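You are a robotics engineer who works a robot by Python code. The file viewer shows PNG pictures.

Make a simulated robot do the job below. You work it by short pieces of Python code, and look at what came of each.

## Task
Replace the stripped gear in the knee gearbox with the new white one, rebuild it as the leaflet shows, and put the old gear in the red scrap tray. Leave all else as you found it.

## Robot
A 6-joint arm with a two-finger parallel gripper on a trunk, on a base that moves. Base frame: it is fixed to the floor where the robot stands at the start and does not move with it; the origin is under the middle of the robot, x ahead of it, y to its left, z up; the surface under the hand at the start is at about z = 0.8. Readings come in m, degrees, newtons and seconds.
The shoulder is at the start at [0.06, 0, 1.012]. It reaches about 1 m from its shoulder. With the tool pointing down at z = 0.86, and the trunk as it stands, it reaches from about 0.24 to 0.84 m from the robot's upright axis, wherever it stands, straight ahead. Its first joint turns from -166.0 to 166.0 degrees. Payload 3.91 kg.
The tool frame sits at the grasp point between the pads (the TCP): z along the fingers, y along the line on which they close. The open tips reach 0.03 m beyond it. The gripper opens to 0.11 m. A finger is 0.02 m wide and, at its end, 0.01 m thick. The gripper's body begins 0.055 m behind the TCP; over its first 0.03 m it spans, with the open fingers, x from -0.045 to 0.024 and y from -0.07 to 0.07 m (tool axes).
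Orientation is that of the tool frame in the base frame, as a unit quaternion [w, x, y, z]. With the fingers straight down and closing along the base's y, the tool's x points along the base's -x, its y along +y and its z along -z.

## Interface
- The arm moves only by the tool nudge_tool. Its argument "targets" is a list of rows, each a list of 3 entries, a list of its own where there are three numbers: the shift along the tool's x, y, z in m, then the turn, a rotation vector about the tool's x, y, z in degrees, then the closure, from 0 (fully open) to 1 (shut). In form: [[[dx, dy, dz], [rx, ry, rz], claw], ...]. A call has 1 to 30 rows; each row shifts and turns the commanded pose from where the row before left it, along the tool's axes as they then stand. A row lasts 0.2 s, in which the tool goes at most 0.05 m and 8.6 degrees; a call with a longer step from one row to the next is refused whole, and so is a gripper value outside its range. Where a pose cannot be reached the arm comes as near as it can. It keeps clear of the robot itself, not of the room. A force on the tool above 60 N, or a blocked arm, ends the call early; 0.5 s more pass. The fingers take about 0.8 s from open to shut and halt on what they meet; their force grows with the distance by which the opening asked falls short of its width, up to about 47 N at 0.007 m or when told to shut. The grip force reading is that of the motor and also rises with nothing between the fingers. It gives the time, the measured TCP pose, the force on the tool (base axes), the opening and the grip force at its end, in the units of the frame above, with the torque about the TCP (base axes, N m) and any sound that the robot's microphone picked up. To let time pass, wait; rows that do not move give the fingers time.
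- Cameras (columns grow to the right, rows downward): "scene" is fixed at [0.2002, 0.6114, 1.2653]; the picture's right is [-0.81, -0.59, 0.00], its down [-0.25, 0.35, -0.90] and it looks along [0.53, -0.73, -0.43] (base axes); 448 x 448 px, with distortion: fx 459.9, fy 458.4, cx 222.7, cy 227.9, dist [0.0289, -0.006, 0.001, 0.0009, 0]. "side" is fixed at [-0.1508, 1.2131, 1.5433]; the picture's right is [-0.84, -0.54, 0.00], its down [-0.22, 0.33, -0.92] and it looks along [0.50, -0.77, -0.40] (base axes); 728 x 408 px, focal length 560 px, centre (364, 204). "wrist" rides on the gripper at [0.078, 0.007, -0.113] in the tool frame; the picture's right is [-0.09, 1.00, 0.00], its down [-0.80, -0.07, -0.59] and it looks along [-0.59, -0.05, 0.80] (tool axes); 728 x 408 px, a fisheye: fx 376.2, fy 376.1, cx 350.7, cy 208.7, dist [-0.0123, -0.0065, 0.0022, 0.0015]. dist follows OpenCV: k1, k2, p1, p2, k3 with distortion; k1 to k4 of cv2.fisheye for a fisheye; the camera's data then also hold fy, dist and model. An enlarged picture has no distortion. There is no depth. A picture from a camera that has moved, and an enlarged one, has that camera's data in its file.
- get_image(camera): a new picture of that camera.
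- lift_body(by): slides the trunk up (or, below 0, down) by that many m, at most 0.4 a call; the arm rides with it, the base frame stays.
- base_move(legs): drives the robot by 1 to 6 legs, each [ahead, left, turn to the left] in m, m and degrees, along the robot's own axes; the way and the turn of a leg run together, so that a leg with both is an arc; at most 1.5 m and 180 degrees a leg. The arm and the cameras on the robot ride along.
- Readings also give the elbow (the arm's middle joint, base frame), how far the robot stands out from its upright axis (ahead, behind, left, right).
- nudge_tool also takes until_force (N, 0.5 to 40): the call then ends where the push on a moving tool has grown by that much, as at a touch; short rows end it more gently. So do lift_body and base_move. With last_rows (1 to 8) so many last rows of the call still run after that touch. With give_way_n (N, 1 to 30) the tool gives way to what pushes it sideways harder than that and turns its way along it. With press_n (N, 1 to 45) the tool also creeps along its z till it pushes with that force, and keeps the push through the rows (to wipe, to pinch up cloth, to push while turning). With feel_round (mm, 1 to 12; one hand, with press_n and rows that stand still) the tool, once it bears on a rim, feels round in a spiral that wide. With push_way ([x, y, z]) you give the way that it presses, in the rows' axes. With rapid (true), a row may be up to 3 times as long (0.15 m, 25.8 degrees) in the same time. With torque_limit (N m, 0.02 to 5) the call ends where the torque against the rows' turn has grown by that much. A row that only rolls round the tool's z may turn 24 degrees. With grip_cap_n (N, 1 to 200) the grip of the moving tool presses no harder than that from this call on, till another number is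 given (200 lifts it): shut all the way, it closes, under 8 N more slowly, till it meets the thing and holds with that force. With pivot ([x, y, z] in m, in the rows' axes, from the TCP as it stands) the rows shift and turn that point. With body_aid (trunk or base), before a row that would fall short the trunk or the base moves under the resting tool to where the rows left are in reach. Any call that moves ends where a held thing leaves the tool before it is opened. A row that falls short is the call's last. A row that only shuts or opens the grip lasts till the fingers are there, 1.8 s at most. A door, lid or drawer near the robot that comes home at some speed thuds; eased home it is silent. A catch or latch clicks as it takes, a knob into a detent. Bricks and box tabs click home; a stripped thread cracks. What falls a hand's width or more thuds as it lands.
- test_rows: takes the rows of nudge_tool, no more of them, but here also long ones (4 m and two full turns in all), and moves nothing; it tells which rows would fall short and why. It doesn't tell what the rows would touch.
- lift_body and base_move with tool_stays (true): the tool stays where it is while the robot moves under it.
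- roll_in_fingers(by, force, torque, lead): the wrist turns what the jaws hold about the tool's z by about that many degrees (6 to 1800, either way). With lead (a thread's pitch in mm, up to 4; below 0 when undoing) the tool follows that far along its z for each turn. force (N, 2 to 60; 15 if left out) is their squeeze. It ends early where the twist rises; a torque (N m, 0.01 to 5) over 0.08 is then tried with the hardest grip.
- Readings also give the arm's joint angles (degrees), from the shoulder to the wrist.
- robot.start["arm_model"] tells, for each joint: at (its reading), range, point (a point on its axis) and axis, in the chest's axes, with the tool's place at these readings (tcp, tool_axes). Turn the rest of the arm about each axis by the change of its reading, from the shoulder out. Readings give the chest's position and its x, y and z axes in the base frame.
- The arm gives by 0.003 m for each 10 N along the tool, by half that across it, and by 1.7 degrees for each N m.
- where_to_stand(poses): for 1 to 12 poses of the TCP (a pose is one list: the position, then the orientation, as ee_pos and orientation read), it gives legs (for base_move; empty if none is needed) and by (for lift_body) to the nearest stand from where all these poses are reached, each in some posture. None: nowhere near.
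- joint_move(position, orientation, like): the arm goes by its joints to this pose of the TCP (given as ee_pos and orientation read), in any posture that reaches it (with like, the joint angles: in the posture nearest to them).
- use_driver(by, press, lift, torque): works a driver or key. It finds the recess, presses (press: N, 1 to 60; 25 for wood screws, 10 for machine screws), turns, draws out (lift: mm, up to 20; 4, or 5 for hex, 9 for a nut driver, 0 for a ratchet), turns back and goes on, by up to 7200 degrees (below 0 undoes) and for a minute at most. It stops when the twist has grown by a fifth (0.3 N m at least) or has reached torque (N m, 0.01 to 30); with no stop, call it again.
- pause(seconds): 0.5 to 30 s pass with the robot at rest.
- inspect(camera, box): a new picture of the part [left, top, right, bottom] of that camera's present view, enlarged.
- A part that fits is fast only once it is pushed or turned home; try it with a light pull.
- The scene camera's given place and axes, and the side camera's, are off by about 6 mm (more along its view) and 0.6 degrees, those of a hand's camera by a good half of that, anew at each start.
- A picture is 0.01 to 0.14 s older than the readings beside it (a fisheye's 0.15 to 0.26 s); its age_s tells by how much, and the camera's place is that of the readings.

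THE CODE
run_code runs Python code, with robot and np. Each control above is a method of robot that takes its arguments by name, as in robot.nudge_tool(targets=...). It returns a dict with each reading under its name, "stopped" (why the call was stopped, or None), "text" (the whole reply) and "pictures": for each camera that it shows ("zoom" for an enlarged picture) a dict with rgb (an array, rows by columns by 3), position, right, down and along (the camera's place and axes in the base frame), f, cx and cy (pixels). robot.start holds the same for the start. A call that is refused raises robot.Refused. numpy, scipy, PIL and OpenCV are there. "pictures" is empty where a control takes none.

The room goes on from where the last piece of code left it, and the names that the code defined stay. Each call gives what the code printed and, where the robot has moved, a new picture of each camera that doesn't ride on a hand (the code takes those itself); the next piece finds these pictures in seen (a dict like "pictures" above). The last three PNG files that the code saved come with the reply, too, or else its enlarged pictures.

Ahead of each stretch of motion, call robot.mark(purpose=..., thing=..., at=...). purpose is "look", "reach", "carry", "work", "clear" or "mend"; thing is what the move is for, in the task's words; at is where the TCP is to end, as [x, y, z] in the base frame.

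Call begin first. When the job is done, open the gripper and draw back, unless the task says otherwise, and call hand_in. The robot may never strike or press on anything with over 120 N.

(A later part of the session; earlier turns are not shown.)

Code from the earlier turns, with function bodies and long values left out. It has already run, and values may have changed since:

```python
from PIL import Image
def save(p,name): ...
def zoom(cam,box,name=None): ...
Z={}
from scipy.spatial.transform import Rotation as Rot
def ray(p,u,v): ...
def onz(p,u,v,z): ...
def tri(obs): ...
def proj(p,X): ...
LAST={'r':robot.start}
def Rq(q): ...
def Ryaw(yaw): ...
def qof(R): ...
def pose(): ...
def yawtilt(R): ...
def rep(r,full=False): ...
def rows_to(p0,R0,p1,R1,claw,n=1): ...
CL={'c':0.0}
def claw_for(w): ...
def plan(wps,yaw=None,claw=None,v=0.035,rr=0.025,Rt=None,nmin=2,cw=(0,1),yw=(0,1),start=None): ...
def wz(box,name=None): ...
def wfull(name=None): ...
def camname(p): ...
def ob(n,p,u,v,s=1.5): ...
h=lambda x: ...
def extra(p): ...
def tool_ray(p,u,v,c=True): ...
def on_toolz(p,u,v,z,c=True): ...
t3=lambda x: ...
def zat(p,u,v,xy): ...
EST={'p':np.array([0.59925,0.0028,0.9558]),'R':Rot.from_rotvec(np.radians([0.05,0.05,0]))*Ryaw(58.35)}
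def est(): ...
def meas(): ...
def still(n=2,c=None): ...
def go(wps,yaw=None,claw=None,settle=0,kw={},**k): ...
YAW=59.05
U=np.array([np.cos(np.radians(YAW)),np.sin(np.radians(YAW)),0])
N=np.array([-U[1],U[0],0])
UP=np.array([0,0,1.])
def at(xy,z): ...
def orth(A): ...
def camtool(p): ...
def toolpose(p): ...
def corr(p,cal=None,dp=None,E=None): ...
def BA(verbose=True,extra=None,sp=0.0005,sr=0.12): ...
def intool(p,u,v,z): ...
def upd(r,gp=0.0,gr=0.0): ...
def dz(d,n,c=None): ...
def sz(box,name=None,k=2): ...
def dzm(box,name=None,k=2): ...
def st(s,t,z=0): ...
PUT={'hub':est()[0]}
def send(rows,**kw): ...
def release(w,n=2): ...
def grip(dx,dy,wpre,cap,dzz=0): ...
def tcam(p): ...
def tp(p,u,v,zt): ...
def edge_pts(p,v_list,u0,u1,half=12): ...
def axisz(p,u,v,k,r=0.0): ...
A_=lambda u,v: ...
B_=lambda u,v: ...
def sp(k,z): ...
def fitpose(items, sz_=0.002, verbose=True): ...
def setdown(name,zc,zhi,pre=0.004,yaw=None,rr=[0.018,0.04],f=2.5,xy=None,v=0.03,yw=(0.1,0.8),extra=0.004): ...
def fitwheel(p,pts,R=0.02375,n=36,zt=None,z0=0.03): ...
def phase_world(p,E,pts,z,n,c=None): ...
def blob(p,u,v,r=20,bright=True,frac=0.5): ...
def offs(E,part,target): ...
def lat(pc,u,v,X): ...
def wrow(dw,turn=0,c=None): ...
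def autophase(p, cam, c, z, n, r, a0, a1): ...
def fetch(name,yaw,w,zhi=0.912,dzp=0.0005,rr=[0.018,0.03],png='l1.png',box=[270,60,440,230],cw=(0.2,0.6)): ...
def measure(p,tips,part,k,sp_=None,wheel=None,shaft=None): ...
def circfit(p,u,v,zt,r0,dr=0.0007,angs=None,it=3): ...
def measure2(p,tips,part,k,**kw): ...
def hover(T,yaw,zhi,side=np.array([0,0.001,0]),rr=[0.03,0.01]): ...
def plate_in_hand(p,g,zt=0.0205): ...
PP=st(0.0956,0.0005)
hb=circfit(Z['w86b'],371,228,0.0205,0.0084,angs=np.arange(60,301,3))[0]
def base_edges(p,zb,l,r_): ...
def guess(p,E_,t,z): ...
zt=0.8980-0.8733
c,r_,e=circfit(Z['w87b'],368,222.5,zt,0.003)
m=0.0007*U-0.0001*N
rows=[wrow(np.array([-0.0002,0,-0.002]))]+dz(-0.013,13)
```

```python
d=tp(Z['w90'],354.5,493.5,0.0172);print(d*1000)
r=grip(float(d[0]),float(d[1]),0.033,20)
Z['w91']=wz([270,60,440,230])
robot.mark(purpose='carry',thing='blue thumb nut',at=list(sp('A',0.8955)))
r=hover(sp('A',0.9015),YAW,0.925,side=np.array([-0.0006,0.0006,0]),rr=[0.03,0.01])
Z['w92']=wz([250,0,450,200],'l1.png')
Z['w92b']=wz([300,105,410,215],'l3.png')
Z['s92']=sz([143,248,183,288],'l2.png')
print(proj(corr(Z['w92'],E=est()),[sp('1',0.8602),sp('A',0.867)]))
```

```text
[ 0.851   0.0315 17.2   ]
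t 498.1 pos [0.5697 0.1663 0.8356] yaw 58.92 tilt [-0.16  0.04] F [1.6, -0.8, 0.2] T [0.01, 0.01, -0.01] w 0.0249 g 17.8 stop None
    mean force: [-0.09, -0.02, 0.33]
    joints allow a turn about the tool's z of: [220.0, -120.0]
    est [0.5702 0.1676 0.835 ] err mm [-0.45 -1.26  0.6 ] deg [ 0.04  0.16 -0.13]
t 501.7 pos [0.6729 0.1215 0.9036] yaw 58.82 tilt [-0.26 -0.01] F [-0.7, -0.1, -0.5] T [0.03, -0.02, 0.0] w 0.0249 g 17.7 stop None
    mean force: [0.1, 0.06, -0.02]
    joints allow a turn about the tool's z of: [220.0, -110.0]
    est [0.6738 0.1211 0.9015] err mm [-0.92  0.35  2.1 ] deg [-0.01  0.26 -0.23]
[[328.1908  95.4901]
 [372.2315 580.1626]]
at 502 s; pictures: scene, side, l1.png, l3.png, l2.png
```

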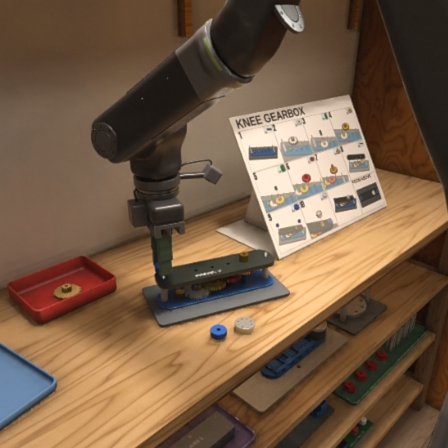

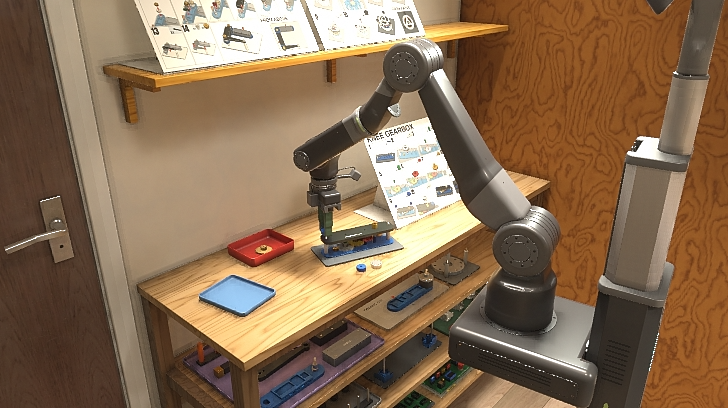

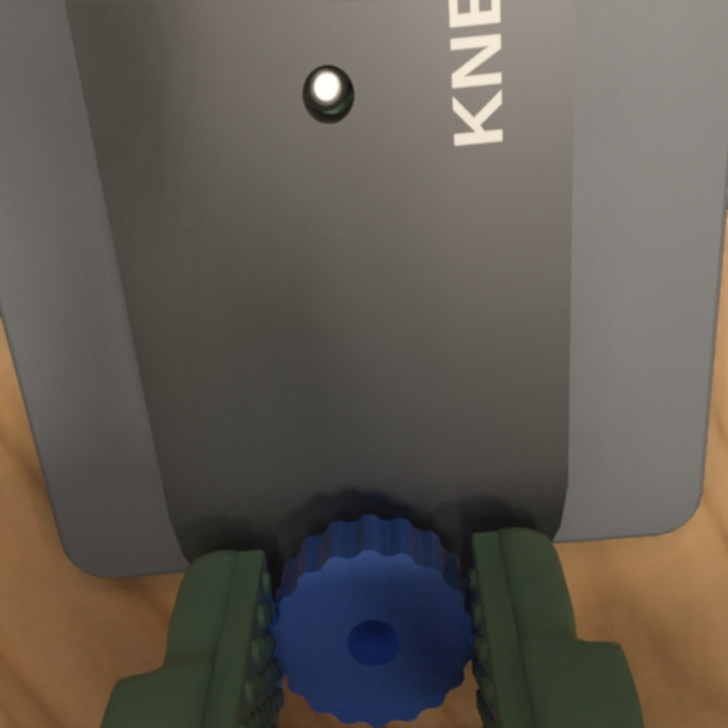

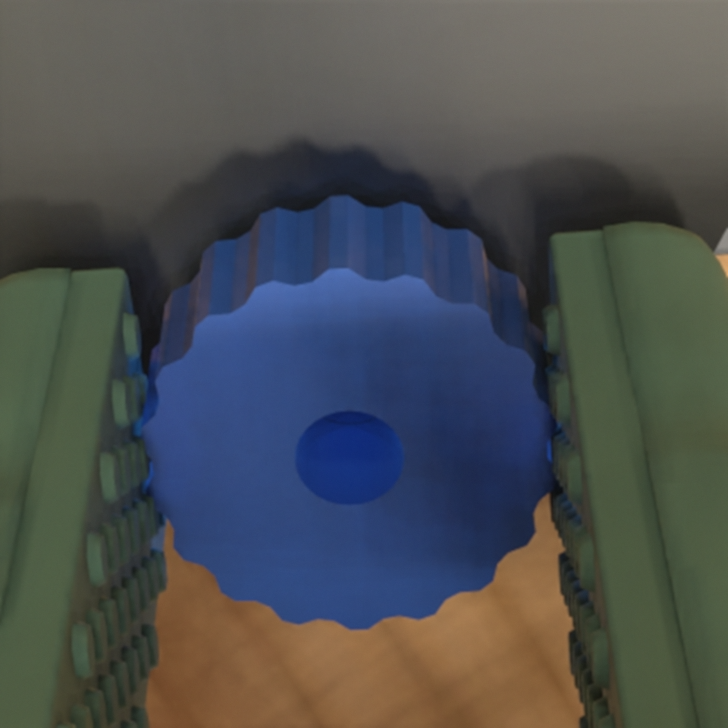

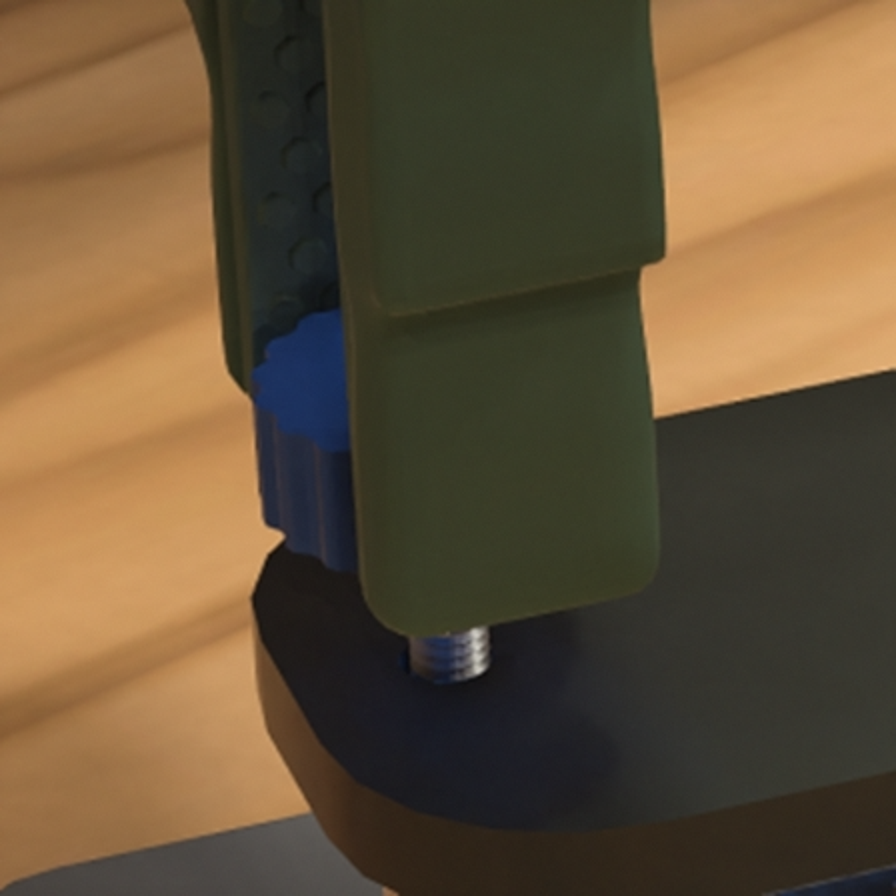

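```python
for k,u,v,zt in [('w9',354,498,0.0175),('w12',354.5,503,0.0168),('w92b',349.5,458,0.0175)]:
    c,r_,e=circfit(Z[k],u,v,zt,0.0033);print(k,c*1000,r_*1000,e)
NA=c
p=Z['w92'];b1=blob(p,327,86,frac=0.75)
zt=0.9030-0.8602
L_=np.array([tp(p,u,v,zt) for u,v in edge_pts(p,list(range(20,461,20)),69,161,half=9)]);R_=np.array([tp(p,u,v,zt) for u,v in edge_pts(p,list(range(20,461,20)),576,568,half=9)])
kl,kr=np.polyfit(L_[:,0],L_[:,1],1),np.polyfit(R_[:,0],R_[:,1],1);print(np.degrees([kl[0],kr[0]]),'centre y',(kl[1]+kr[1])*500,'width',(kr[1]-kl[1])*1000)
s1=tp(p,b1[0],b1[1],zt+0.0032);print('axle 1',s1*1000,'stud at',(s1[0]-0.058)*1000,(s1[1]-0.058*(kl[0]+kr[0])/2)*1000)
pc=corr(Z['s92']);a,q=lat(pc,h(252),h(380),sp('A',0));b,_=lat(pc,h(450),h(655),sp('A',0));print('nut centre',a-13.0,'stud',b,q, 'nut top z',zat(Z['s92'],h(252),h(378),sp('A',0)[:2]+0.013*q)[2])
```

```text
w9 [ 0.1182 -0.1686 17.5   ] 3.377120443853523 0.024992399350937243
w12 [-0.1152 -0.1022 16.8   ] 3.364001173042394 0.022941092589107884
w92b [ 0.1856 -0.1149 17.5   ] 3.352783895410398 0.011672565408145548
[0.1145 0.0762] centre y -0.4212630192984637 width 55.851770620645844
axle 1 [58.4631 -0.587  46.    ] stud at 0.4630867012207912 -0.6835196867362858
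nut centre 0.5735091828618657 stud 0.5142744565446928 [0.702  0.7122] nut top z 0.8854432001714962
at 502 s; pictures: none, as the robot has not moved
```

```python
EST['p'][2]=0.9032
rows=[[[0.0001,-0.00015,0.001],[0,0,0],1.0]]*2+dz(-0.010,10)
r=send(rows,until_force=4)
r=send(still(2))
Z['s93']=sz([143,248,183,288],'l2.png')
Z['w93']=wz([250,0,450,200],'l1.png')
```

```text
t 503.6 pos [0.6731 0.1199 0.8959] yaw 58.82 tilt [-0.26 -0.01] F [2.2, -1.0, -1.3] T [-0.02, -0.04, -0.03] w 0.0249 g 17.2 stop stopped in row 7: the force on the tool changed by as much as was asked; the commanded pose now lies on the row's line, as far along as the tool got
    joints allow a turn about the tool's z of: [220.0, -110.0]
    stopped in row 7: the force on the tool changed by as much as was asked; the commanded pose now lies on the row's line, as far along as the tool got
    est [0.674  0.1208 0.8959] err mm [-0.88 -0.92  0.  ] deg [-0.01  0.26 -0.23]
t 504.0 pos [0.6731 0.1199 0.8959] yaw 58.82 tilt [-0.26 -0.01] F [1.6, -1.1, -1.1] T [-0.01, -0.02, -0.03] w 0.0249 g 17.8 stop None
    mean force: [2.2, -0.35, -1.1]
    joints allow a turn about the tool's z of: [220.0, -110.0]
    est [0.674  0.1208 0.8959] err mm [-0.88 -0.92  0.  ] deg [-0.01  0.26 -0.23]
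at 504 s; pictures: scene, side, l2.png, l1.png
```

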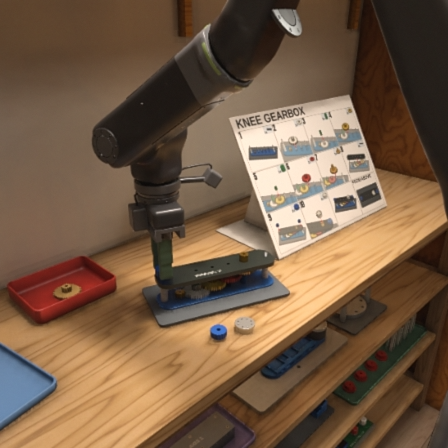

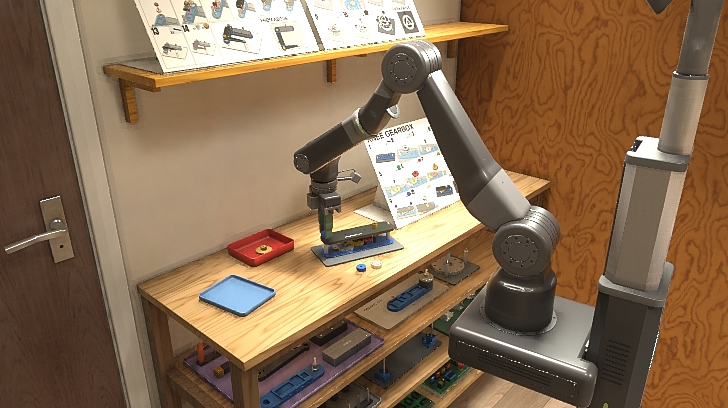

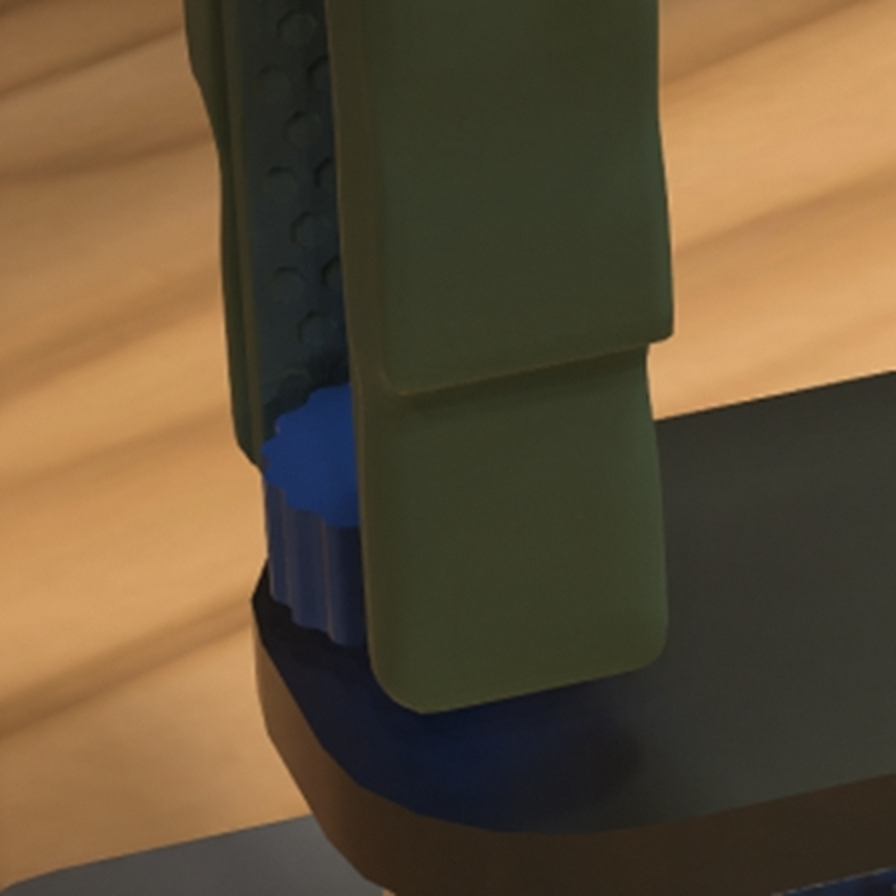

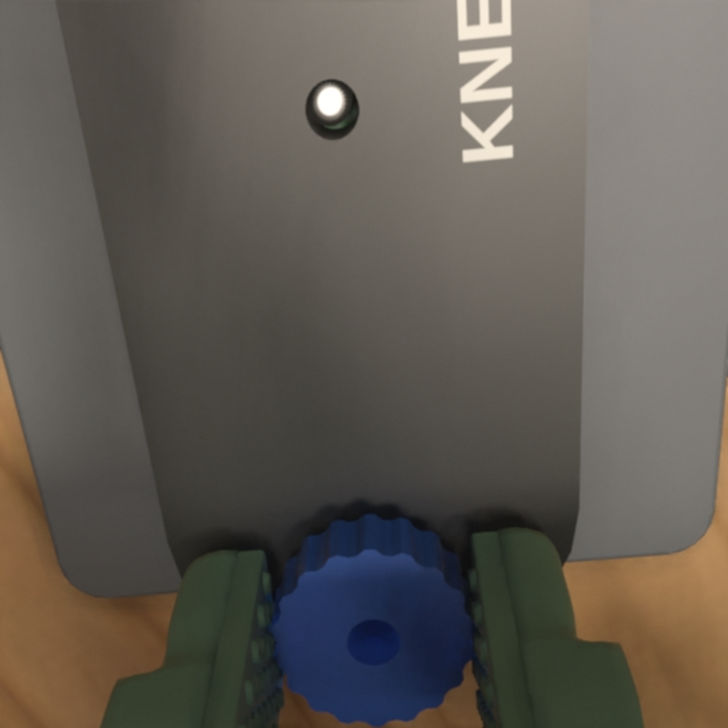

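```python
robot.mark(purpose='work',thing='blue thumb nut',at=list(sp('A',0.8915)))
r=send([wrow(np.array([0.0003,0,-0.0009]))])
r=rep(robot.roll_in_fingers(by=1800,force=20,torque=0.3,lead=1.0))
Z['s94']=sz([143,248,183,288],'l2.png')
Z['w94']=wz([270,60,440,230],'l1.png')
```

```text
t 504.4 pos [0.6732 0.1199 0.8959] yaw 58.82 tilt [-0.36 -0.07] F [-4.7, -2.2, -0.3] T [-0.08, -0.02, 0.03] w 0.0249 g 17.7 stop None
    joints allow a turn about the tool's z of: [220.0, -110.0]
    est [0.6743 0.1208 0.895 ] err mm [-1.08 -0.92  0.9 ] deg [-0.07  0.36 -0.23]
t 564.8 pos [0.6745 0.1212 0.8921] yaw -141.36 tilt [-0.11 -0.04] F [-0.3, -0.1, 0.2] T [-0.01, -0.03, 0.02] w 0.0388 g 0.1 stop None
    mean force: [0.49, -0.03, -0.55]
    fingers rolled: 1100.0
    strokes: 7
at 565 s; pictures: scene, side, l2.png, l1.png
```

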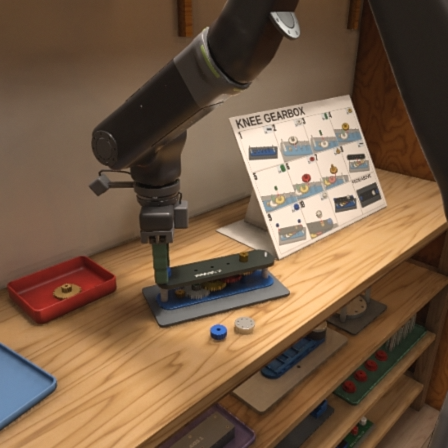

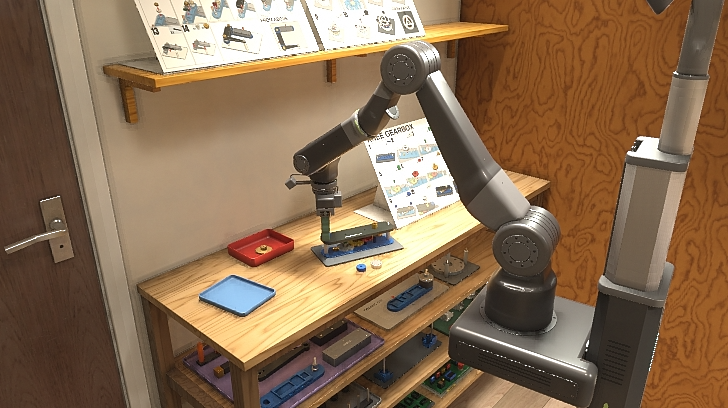

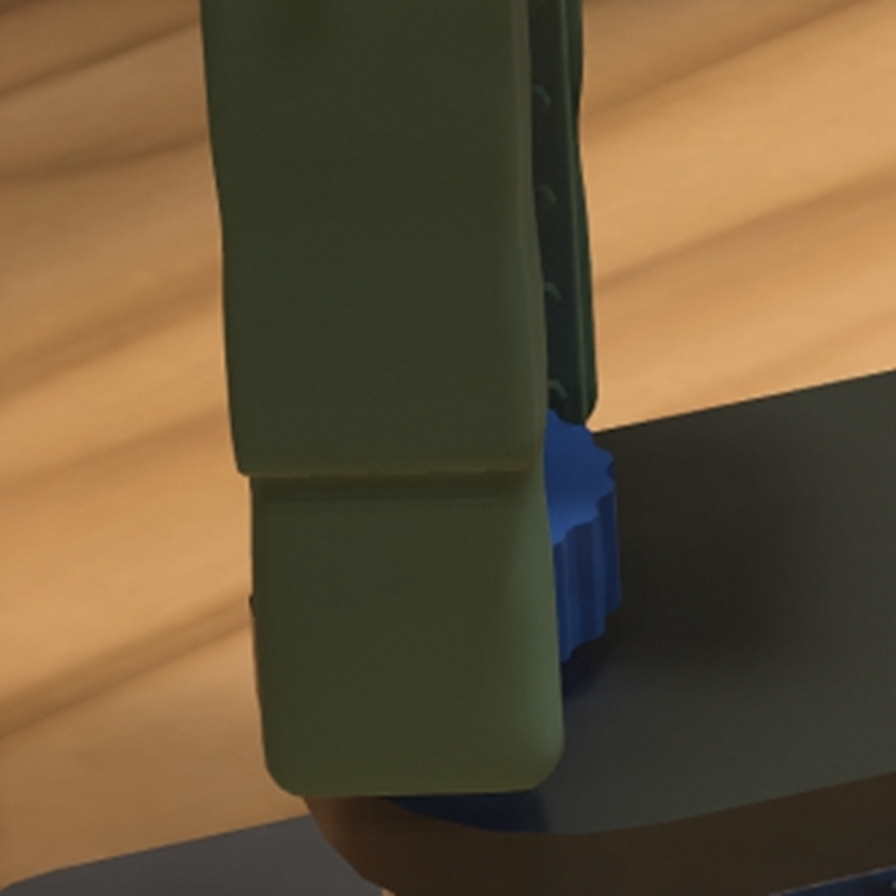

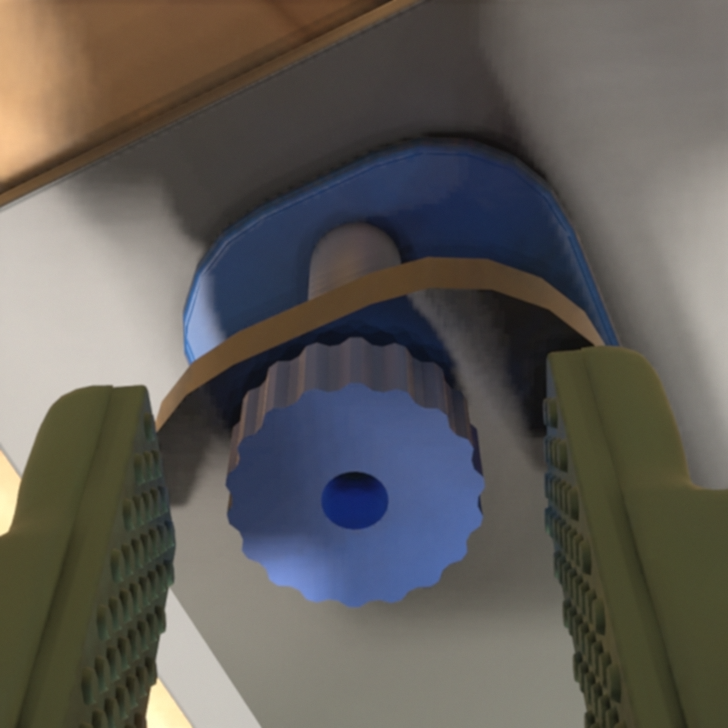

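```python
r=rep(robot.roll_in_fingers(by=900,force=20,torque=0.3,lead=1.0))
Z['s95']=sz([143,248,183,288],'l2.png')
Z['w95']=wz([270,60,440,230],'l1.png')
Z['d95']=dzm([315,222,375,256],'l3.png')
```

```text
t 629.2 pos [0.6757 0.1193 0.8915] yaw -103.97 tilt [ 0.08 -0.66] F [0.0, 0.7, 0.0] T [-0.04, 0.0, -0.03] w 0.0391 g 0.0 stop the twist at the wrist rose to the torque asked for
    mean force: [0.05, 0.63, -0.27]
    fingers rolled: 680.0
    strokes: 8
    stopped: the twist at the wrist rose to the torque asked for
at 629 s; pictures: scene, side, l2.png, l1.png, l3.png
```

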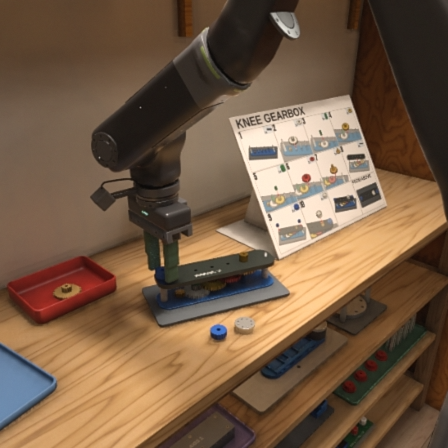

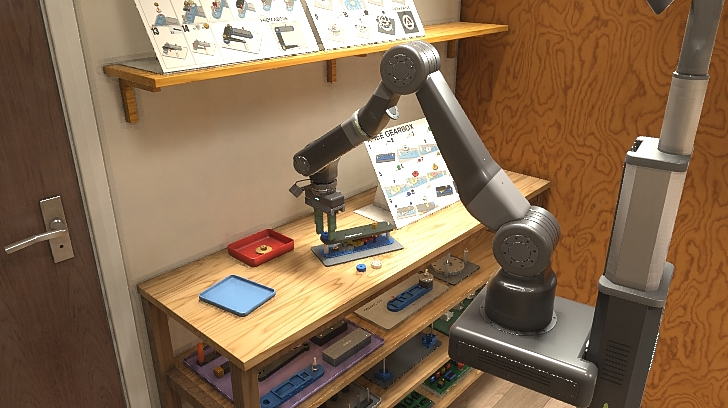

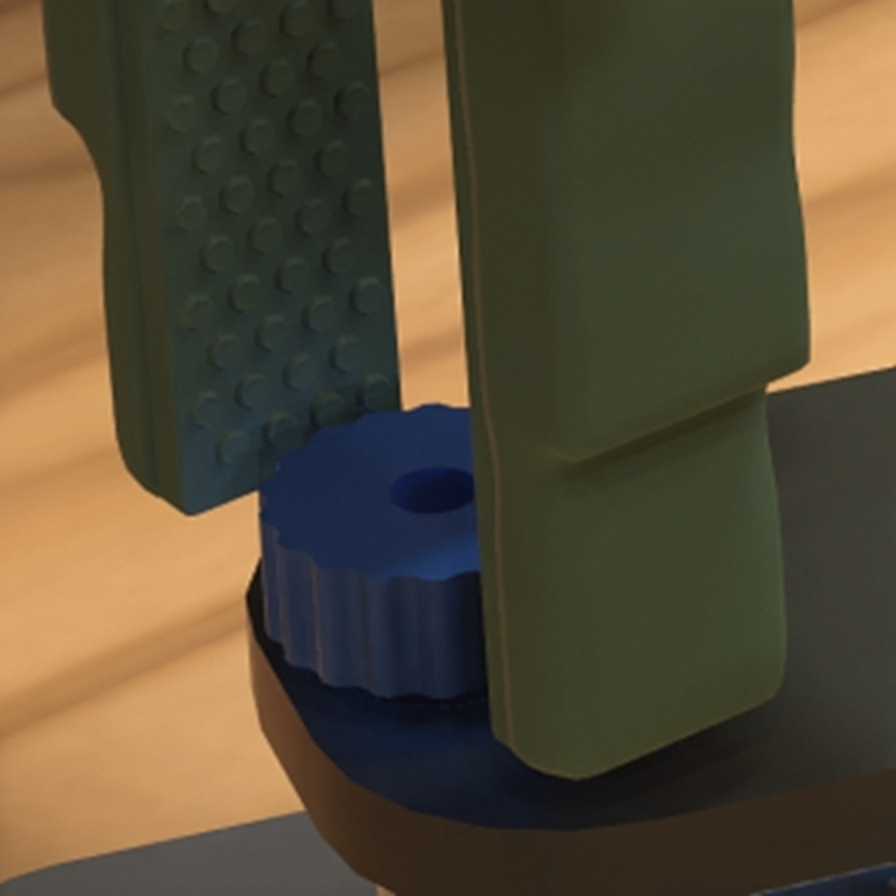

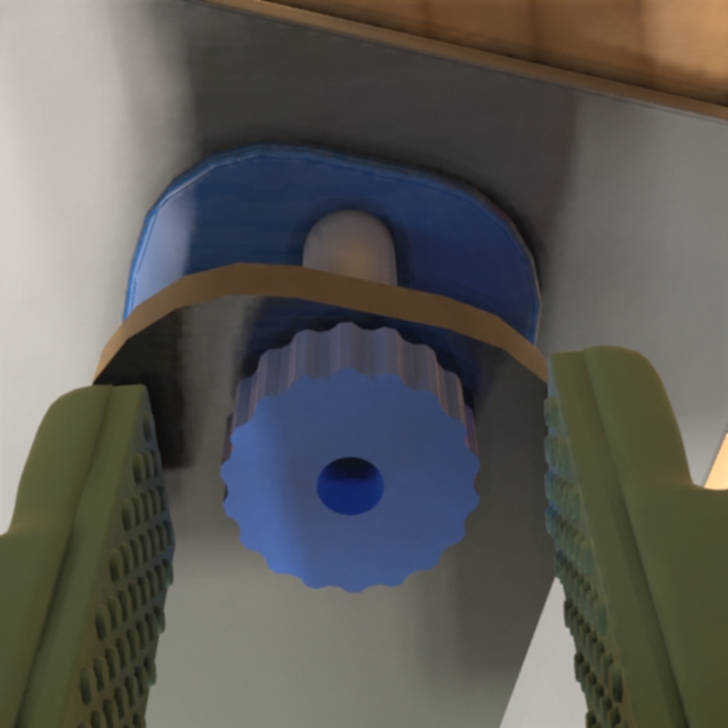

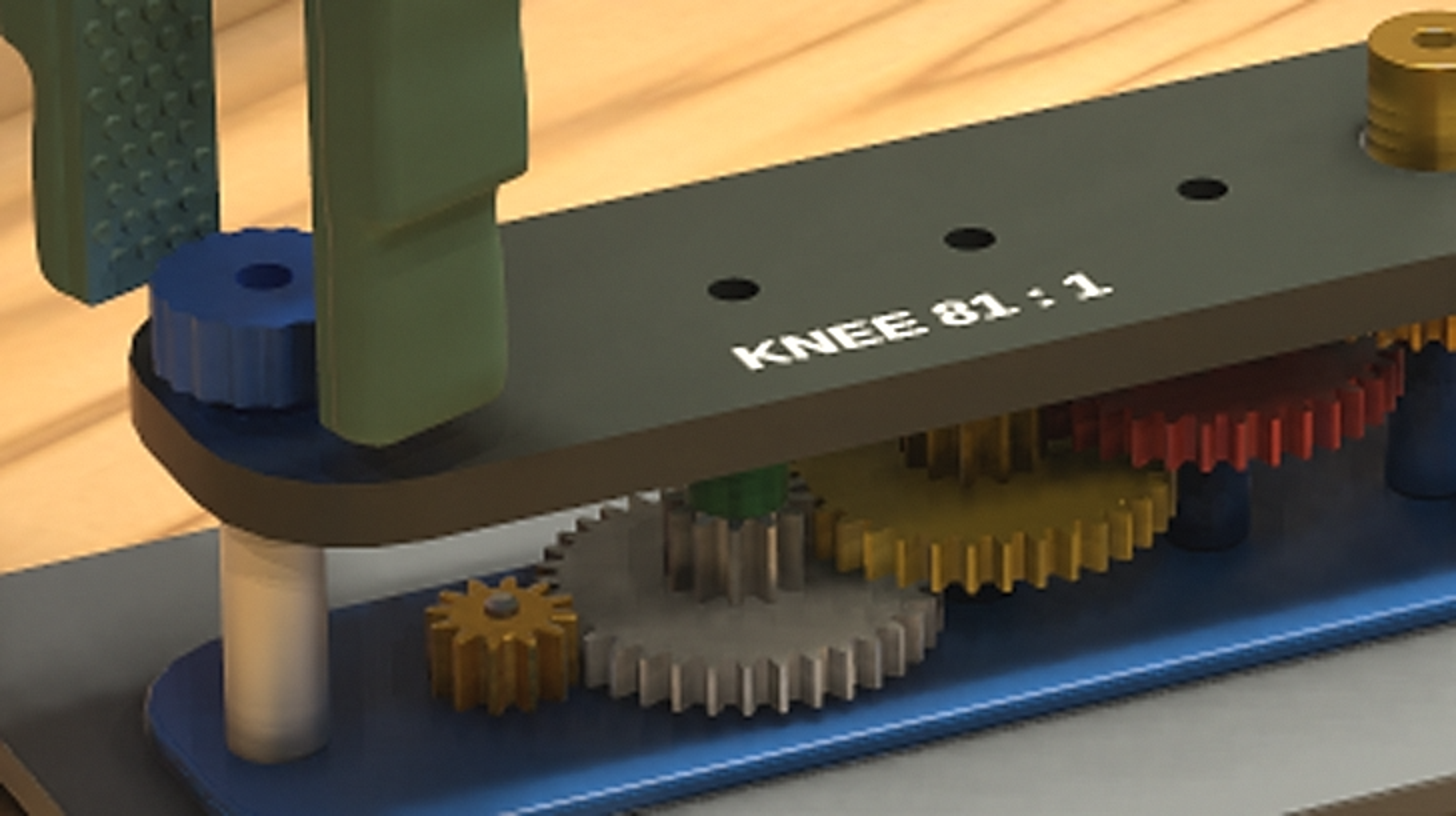

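```python
E=toolpose(Z['w95']); EST['p']=E[0].copy(); EST['R']=E[1]; CL['c']=claw_for(0.039)
print(E[0],E[1])
import inspect as _i
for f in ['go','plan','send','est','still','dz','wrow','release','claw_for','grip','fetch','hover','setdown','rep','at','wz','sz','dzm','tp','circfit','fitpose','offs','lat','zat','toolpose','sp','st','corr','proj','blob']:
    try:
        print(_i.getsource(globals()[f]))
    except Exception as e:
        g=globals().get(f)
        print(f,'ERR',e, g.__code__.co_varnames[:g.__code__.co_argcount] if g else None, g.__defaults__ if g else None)
print(PUT)
```

```text
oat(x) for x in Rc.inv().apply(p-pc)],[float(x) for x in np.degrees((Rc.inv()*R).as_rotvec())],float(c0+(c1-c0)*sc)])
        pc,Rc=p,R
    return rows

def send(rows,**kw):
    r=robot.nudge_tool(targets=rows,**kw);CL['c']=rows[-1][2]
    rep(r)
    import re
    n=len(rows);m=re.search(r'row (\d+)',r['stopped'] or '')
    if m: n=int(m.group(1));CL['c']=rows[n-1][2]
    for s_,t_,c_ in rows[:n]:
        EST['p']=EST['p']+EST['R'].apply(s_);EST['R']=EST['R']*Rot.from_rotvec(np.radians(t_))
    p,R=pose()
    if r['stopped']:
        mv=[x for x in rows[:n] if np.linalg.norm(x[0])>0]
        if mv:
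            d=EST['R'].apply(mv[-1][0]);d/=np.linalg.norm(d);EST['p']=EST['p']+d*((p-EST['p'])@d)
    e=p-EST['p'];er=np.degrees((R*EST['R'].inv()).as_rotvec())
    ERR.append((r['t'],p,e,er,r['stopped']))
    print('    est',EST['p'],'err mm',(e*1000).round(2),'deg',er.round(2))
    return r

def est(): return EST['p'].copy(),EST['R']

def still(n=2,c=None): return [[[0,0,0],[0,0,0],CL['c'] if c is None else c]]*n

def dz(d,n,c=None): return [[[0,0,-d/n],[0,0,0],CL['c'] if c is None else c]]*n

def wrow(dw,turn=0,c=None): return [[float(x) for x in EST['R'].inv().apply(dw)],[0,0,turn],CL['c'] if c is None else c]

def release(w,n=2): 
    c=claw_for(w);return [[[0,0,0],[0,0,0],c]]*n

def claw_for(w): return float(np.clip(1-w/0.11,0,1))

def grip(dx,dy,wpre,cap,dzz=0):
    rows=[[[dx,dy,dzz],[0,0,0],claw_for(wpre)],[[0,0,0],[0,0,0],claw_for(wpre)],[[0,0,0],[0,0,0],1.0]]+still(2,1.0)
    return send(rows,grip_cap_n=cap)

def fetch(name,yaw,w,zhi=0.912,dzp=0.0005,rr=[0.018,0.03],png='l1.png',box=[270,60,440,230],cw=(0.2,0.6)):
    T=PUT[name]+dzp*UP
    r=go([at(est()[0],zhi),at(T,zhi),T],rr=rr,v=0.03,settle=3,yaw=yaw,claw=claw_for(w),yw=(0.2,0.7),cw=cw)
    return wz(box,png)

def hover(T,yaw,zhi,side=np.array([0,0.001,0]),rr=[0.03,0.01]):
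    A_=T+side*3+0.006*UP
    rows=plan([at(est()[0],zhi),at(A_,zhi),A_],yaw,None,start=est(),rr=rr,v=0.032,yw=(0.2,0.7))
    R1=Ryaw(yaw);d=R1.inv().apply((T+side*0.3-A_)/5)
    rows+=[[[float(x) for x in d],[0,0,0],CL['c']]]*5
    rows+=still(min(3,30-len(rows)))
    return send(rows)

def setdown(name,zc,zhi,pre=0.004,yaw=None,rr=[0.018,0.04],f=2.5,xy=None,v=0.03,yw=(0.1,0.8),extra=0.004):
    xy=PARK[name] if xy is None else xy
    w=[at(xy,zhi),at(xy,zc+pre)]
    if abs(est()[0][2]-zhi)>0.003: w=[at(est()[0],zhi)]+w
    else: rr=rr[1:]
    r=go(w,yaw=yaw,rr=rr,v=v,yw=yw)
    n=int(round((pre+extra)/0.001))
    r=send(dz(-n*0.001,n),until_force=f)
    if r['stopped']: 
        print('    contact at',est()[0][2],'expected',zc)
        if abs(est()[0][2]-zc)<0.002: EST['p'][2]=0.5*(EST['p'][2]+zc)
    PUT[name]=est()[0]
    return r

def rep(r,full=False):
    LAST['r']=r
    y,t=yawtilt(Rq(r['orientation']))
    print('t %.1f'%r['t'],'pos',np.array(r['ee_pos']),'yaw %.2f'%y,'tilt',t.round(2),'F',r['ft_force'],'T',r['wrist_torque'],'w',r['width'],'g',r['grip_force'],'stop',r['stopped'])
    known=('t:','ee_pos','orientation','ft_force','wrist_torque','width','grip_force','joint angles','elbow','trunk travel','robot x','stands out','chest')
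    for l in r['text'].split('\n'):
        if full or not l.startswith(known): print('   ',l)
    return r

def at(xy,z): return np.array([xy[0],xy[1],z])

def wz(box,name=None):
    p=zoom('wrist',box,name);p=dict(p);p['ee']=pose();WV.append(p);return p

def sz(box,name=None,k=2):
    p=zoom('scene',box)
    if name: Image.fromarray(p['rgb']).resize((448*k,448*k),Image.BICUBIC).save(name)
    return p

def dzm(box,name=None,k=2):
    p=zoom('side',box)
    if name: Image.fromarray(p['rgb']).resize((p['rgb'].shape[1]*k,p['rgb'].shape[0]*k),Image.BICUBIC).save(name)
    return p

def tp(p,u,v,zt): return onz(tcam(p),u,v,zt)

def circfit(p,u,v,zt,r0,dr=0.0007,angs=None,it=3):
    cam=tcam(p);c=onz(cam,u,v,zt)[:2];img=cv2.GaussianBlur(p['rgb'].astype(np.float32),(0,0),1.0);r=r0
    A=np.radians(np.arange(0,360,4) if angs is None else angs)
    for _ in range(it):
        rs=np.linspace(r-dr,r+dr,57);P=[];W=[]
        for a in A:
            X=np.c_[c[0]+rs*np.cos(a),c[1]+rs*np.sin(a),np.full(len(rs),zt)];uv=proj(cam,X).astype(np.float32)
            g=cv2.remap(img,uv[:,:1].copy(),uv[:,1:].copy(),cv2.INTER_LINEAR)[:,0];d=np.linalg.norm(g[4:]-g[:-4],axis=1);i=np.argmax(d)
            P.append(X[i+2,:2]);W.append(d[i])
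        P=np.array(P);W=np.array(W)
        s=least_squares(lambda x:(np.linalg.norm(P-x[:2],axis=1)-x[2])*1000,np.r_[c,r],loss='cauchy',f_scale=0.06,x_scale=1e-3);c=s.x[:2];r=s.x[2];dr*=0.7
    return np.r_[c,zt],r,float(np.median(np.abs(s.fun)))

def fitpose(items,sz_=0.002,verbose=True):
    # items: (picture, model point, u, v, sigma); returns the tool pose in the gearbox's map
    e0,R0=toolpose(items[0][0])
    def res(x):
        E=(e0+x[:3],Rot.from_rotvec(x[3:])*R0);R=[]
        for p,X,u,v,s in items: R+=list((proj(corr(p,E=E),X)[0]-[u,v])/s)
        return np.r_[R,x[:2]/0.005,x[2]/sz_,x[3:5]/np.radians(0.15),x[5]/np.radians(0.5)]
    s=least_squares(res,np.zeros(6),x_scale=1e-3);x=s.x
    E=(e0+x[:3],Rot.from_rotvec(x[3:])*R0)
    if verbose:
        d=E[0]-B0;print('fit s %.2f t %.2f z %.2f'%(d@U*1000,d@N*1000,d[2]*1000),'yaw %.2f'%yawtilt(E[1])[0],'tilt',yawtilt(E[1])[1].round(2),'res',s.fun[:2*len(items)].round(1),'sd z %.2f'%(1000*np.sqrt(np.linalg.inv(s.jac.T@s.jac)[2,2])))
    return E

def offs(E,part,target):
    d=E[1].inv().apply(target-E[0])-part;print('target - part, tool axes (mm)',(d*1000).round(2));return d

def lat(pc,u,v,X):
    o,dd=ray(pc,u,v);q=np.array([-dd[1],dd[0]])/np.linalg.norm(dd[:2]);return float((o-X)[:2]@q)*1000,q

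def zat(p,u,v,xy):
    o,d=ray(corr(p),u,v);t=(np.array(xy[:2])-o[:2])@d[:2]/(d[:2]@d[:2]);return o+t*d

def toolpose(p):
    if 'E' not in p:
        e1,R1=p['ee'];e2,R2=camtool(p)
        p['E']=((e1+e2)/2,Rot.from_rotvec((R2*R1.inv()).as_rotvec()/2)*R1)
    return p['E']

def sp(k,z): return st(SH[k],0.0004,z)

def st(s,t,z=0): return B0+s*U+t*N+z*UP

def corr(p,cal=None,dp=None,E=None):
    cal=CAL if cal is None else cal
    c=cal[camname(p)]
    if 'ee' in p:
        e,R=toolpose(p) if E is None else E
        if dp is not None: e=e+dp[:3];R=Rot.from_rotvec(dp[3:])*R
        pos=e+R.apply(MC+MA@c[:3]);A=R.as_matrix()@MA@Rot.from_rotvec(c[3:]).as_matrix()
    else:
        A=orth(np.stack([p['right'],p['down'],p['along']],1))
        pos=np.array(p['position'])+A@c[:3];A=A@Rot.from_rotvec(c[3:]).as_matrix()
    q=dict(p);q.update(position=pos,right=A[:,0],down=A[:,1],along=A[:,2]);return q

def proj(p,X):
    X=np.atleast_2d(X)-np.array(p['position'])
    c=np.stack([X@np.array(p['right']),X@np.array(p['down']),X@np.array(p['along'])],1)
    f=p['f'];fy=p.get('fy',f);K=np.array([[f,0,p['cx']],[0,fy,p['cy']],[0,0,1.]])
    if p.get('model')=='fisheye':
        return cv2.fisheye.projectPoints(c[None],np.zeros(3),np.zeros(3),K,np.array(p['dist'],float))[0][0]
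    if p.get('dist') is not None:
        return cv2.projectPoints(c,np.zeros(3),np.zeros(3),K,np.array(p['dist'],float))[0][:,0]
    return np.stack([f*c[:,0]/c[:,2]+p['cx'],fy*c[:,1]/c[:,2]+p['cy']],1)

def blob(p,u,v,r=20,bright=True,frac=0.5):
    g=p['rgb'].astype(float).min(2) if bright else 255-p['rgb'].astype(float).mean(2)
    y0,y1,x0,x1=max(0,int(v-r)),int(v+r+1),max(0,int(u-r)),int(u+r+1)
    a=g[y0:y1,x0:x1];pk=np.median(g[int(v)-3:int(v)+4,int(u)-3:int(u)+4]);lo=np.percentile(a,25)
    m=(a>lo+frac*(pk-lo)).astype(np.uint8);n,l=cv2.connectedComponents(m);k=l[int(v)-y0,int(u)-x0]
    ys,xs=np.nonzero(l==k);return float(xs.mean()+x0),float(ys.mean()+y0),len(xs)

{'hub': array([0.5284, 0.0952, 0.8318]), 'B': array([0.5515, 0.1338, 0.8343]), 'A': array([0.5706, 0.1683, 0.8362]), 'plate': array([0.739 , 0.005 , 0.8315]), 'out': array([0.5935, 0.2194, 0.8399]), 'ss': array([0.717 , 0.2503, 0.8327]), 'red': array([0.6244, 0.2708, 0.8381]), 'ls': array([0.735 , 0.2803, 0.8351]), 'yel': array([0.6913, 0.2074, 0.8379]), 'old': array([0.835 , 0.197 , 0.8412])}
at 629 s; pictures: none, as the robot has not moved
```

```python
print(est(), pose(), yawtilt(pose()[1]))
print(LAST['r']['text'])
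print(list(Z.keys())[-30:])
```

```text
(array([0.6744, 0.1181, 0.8926]), Rotation.from_matrix(array([[ 0.2409,  0.9706,  0.0009],
                            [ 0.9705, -0.2408, -0.0127],
                            [-0.0121,  0.0039, -0.9999]]))) (array([0.6757, 0.1193, 0.8915]), Rotation.from_matrix(array([[ 0.2414,  0.9704,  0.0014],
                            [ 0.9704, -0.2414, -0.0116],
                            [-0.0109,  0.0042, -0.9999]]))) (np.float64(-103.96737504245404), array([ 0.082, -0.663]))
t: 629.2
ee_pos: [0.6757, 0.1193, 0.8915]
orientation: [0.005, 0.788, 0.616, -0.003]
ft_force: [0.0, 0.7, 0.0]
mean force: [0.05, 0.63, -0.27]
wrist_torque: [-0.04, 0.0, -0.03]
width: 0.0391
grip_force: 0.0
joint angles: [-3.9, 46.2, 0.0, 79.0, -0.9, 54.8, 108.4]
elbow: [0.4024, 0.1658, 1.3452]
trunk travel left (down, up): [-0.427, 0.113]
robot x, y, heading: [0.068, 0.1495, 0.2]
stands out: [0.667, 0.28, 0.28, 0.28]
chest position: [0.0692, 0.1489, 1.0128]
chest axes: [[1.0, 0.0026, -0.0015], [-0.0026, 1.0, -0.0001], [0.0015, 0.0001, 1.0]]
fingers rolled: 680.0
strokes: 8
stopped: the twist at the wrist rose to the torque asked for
['w83', 'w84', 's84a', 's84b', 'w85', 'w86', 'w86b', 's86a', 's86b', 'w87b', 's87a', 's87b', 'w88', 's88a', 's88b', 'w89', 's89a', 's89b', 'w90', 'w91', 'w92', 'w92b', 's92', 's93', 'w93', 's94', 'w94', 's95', 'w95', 'd95']
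at 629 s; pictures: none, as the robot has not moved
```

```python
def plan_turn(wps,yaw,claw,n,nturn,rr,cw=(0.2,0.6),first=0):
    p0,R0=est()
    rows=plan(wps,None,claw,start=(p0,R0),rr=rr,v=10,nmin=n,cw=cw)
    P=[p0]
    for r_ in rows: P.append(P[-1]+R0.apply(r_[0]))
    R1=Ryaw(yaw);dR=(R0.inv()*R1).as_rotvec()
    w=np.zeros(n);k=np.ones(nturn);k[0]=0.35;k[1]=0.75;k[-1]=0.35;k[-2]=0.75;w[first:first+nturn]=k;w=np.cumsum(w)/w.sum()
    out=[];Rc=R0
    for i in range(n):
        R=R0*Rot.from_rotvec(dR*w[i])
        out.append([[float(x) for x in Rc.inv().apply(P[i+1]-P[i])],[float(x) for x in np.degrees((Rc.inv()*R).as_rotvec())],rows[i][2]]);Rc=R
    return out
pm,Rm=pose()
EST['p']=np.array([0.6748,0.1196,0.8918]); EST['R']=Rot.from_rotvec((Rm*E[1].inv()).as_rotvec()/2)*E[1]
T=PUT['B']+0.0005*UP
rows=plan_turn([at(est()[0],0.922),at(T,0.922),T],59.05,claw_for(0.040),28,22,[0.012,0.035])
for r_ in rows: print(np.round(np.array(r_[0])*1000,1),np.round(r_[1],2),round(r_[2],3))
print(robot.test_rows(targets=rows)['text'])
```

```text
[-0.   0.  -0.8] [-0.02  0.01 -2.82] 0.645
[-0.   0.  -2.3] [-0.03  0.02 -6.05] 0.645
[-0.   0.  -3.8] [-0.04  0.02 -8.07] 0.645
[-0.1  0.  -5.3] [-0.04  0.02 -8.07] 0.645
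[-0.1 -0.  -6.8] [-0.04  0.02 -8.07] 0.645
[ 1.  -2.3 -7.8] [-0.04  0.02 -8.07] 0.645
[ 5.  -7.5 -3.4] [-0.04  0.02 -8.07] 0.645
[ 7.1 -7.9 -0.1] [-0.04  0.02 -8.07] 0.645
[ 8.1 -6.9 -0.1] [-0.04  0.02 -8.07] 0.644
[ 9.  -5.6 -0.1] [-0.04  0.02 -8.07] 0.643
[ 9.7 -4.3 -0.1] [-0.04  0.02 -8.07] 0.642
[10.2 -2.9 -0.1] [-0.04  0.02 -8.07] 0.641
[10.6 -1.5 -0.1] [-0.04  0.02 -8.07] 0.64
[10.7  0.  -0.1] [-0.04  0.02 -8.07] 0.639
[10.5  1.5  0.5] [-0.04  0.02 -8.07] 0.638
[9.8 2.9 2.7] [-0.04  0.02 -8.07] 0.636
[7.9 3.6 6. ] [-0.04  0.02 -8.07] 0.636
[4.8 3.  8.9] [-0.04  0.02 -8.07] 0.636
[ 1.8  1.6 10.3] [-0.04  0.02 -8.07] 0.636
[ 0.2  0.3 10.6] [-0.04  0.02 -8.07] 0.636
[ 0.   0.  10.7] [-0.03  0.02 -6.05] 0.636
[0.  0.  9.9] [-0.02  0.01 -2.82] 0.636
[ 0.  -0.   8.4] [0. 0. 0.] 0.636
[ 0.  -0.   6.8] [0. 0. 0.] 0.636
[ 0.  -0.   5.3] [0. 0. 0.] 0.636
[ 0.  -0.   3.8] [0. 0. 0.] 0.636
[ 0.  -0.   2.3] [0. 0. 0.] 0.636
[ 0.  -0.   0.8] [0. 0. 0.] 0.636
every row is in reach
at 629 s; pictures: scene, side
```

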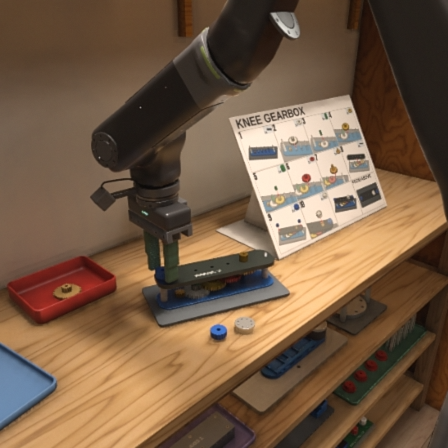

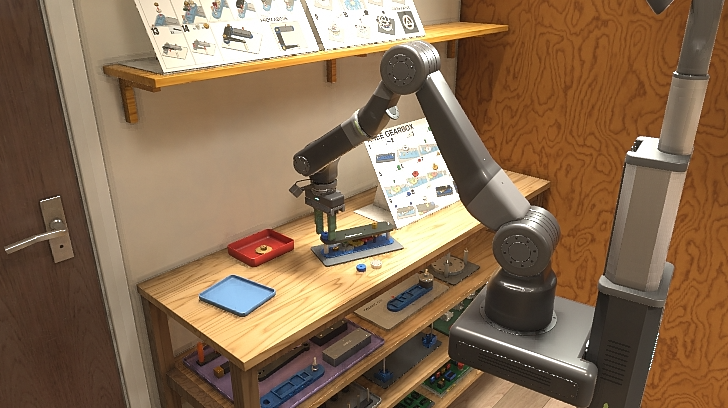

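```python
robot.mark(purpose='reach',thing='second blue thumb nut',at=[float(x) for x in T])
r=send(rows+still(2,rows[-1][2]))
print(r['joint_angles'] if 'joint_angles' in r else r.keys())
Z['w96']=wz([270,60,440,230],'l1.png')
```

```text
t 635.3 pos [0.5537 0.1341 0.8369] yaw 59.18 tilt [-0.26 -0.01] F [0.5, -0.1, 0.4] T [-0.04, -0.01, -0.02] w 0.0391 g 0.1 stop None
    mean force: [-0.02, 0.15, -0.22]
    joints allow a turn about the tool's z of: [220.0, -120.0]
    est [0.5515 0.1338 0.8348] err mm [2.15 0.33 2.1 ] deg [-0.01  0.26  0.13]
dict_keys(['stopped', 'text', 't', 'ee_pos', 'orientation', 'ft_force', 'mean force', 'wrist_torque', 'width', 'grip_force', 'joint angles', 'elbow', "joints allow a turn about the tool's z of", 'trunk travel left (down, up)', 'robot x, y, heading', 'stands out', 'chest position', 'chest axes', 'pictures'])
at 635 s; pictures: scene, side, l1.png
```

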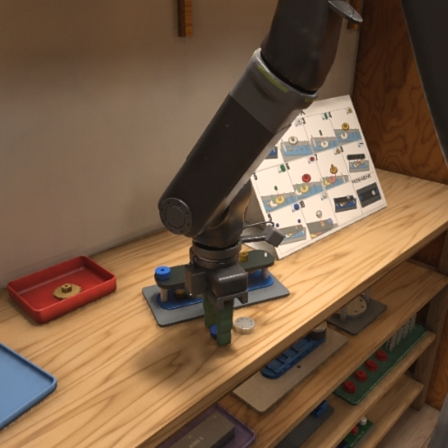

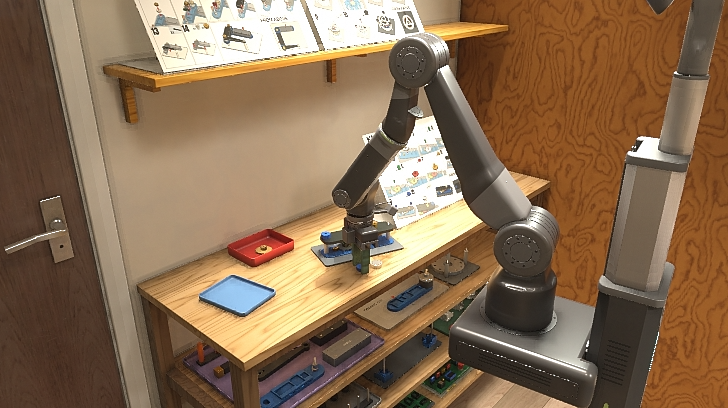

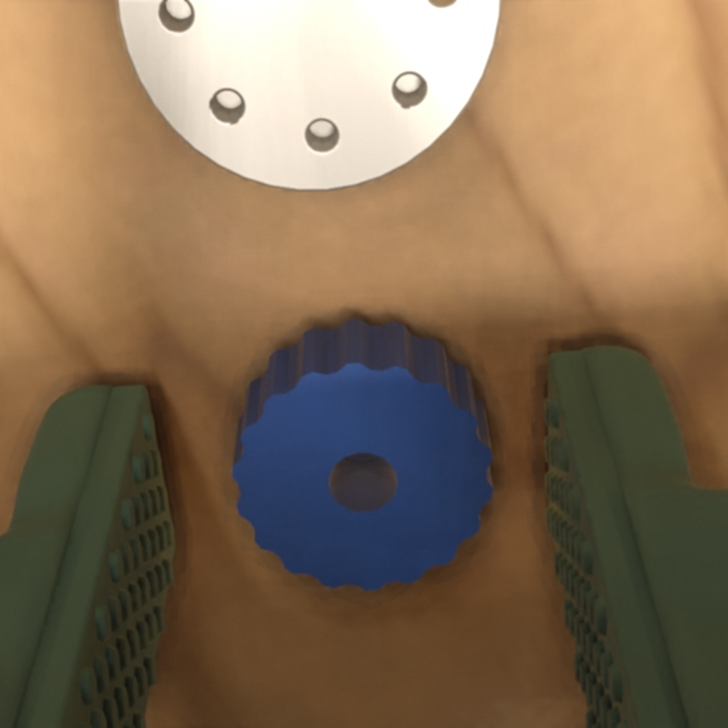

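```python
p=Z['w96'];print(toolpose(p)[0],camtool(p)[0])
for zt in (0.0172,0.0177,0.0185,0.0192):
    c,r_,e=circfit(p,363,482,zt,0.003,dr=0.0005);print(zt,(c*1000).round(2),round(r_*1000,3),e, 'edge',np.linalg.norm(tp(p,233,470,zt)-tp(p,494,483,zt))*1000)
print(tp(p,354.5,499,0.0172)*1000)
for k in ['w88','w89','w90','w91','w92','w93']:
    q=Z[k];print(k,q['rgb'].shape,q['f'],q['cx'],q['cy'],toolpose(q)[0])
print(p['f'],p['cx'],p['cy'])
Image.fromarray(np.hstack([Z['w90']['rgb'],Z['w91']['rgb']])).save('l1.png')
```

```text
[0.5528 0.1343 0.836 ] [0.5518 0.1344 0.8351]
0.0172 [ 2.04  0.92 17.2 ] 3.324 0.01983326123245052 edge 25.60781208659739
0.0177 [ 1.75  0.91 17.7 ] 3.339 0.0206082600408507 edge 25.708486623623237
0.0185 [ 1.28  0.88 18.5 ] 3.359 0.01859056835565743 edge 25.86956588286459
0.0192 [ 0.87  0.85 19.2 ] 3.382 0.022141834330891095 edge 26.010510234700767
[ 0.2226 -0.0219 17.2   ]
w88 (728, 728, 3) 930.1 350.2 615.3 [0.6242 0.0367 0.891 ]
w89 (728, 728, 3) 930.1 350.2 615.3 [0.6253 0.0375 0.8809]
w90 (728, 728, 3) 1493.5 344.8 640.1 [0.571  0.1682 0.8342]
w91 (728, 728, 3) 1493.5 344.8 640.1 [0.57   0.1661 0.8352]
w92 (728, 728, 3) 1175.6 366.5 755.2 [0.6729 0.1212 0.9035]
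w93 (728, 728, 3) 1175.6 366.5 755.2 [0.6737 0.1194 0.8964]
1493.5 344.8 640.1
at 635 s; pictures: l1.png
```

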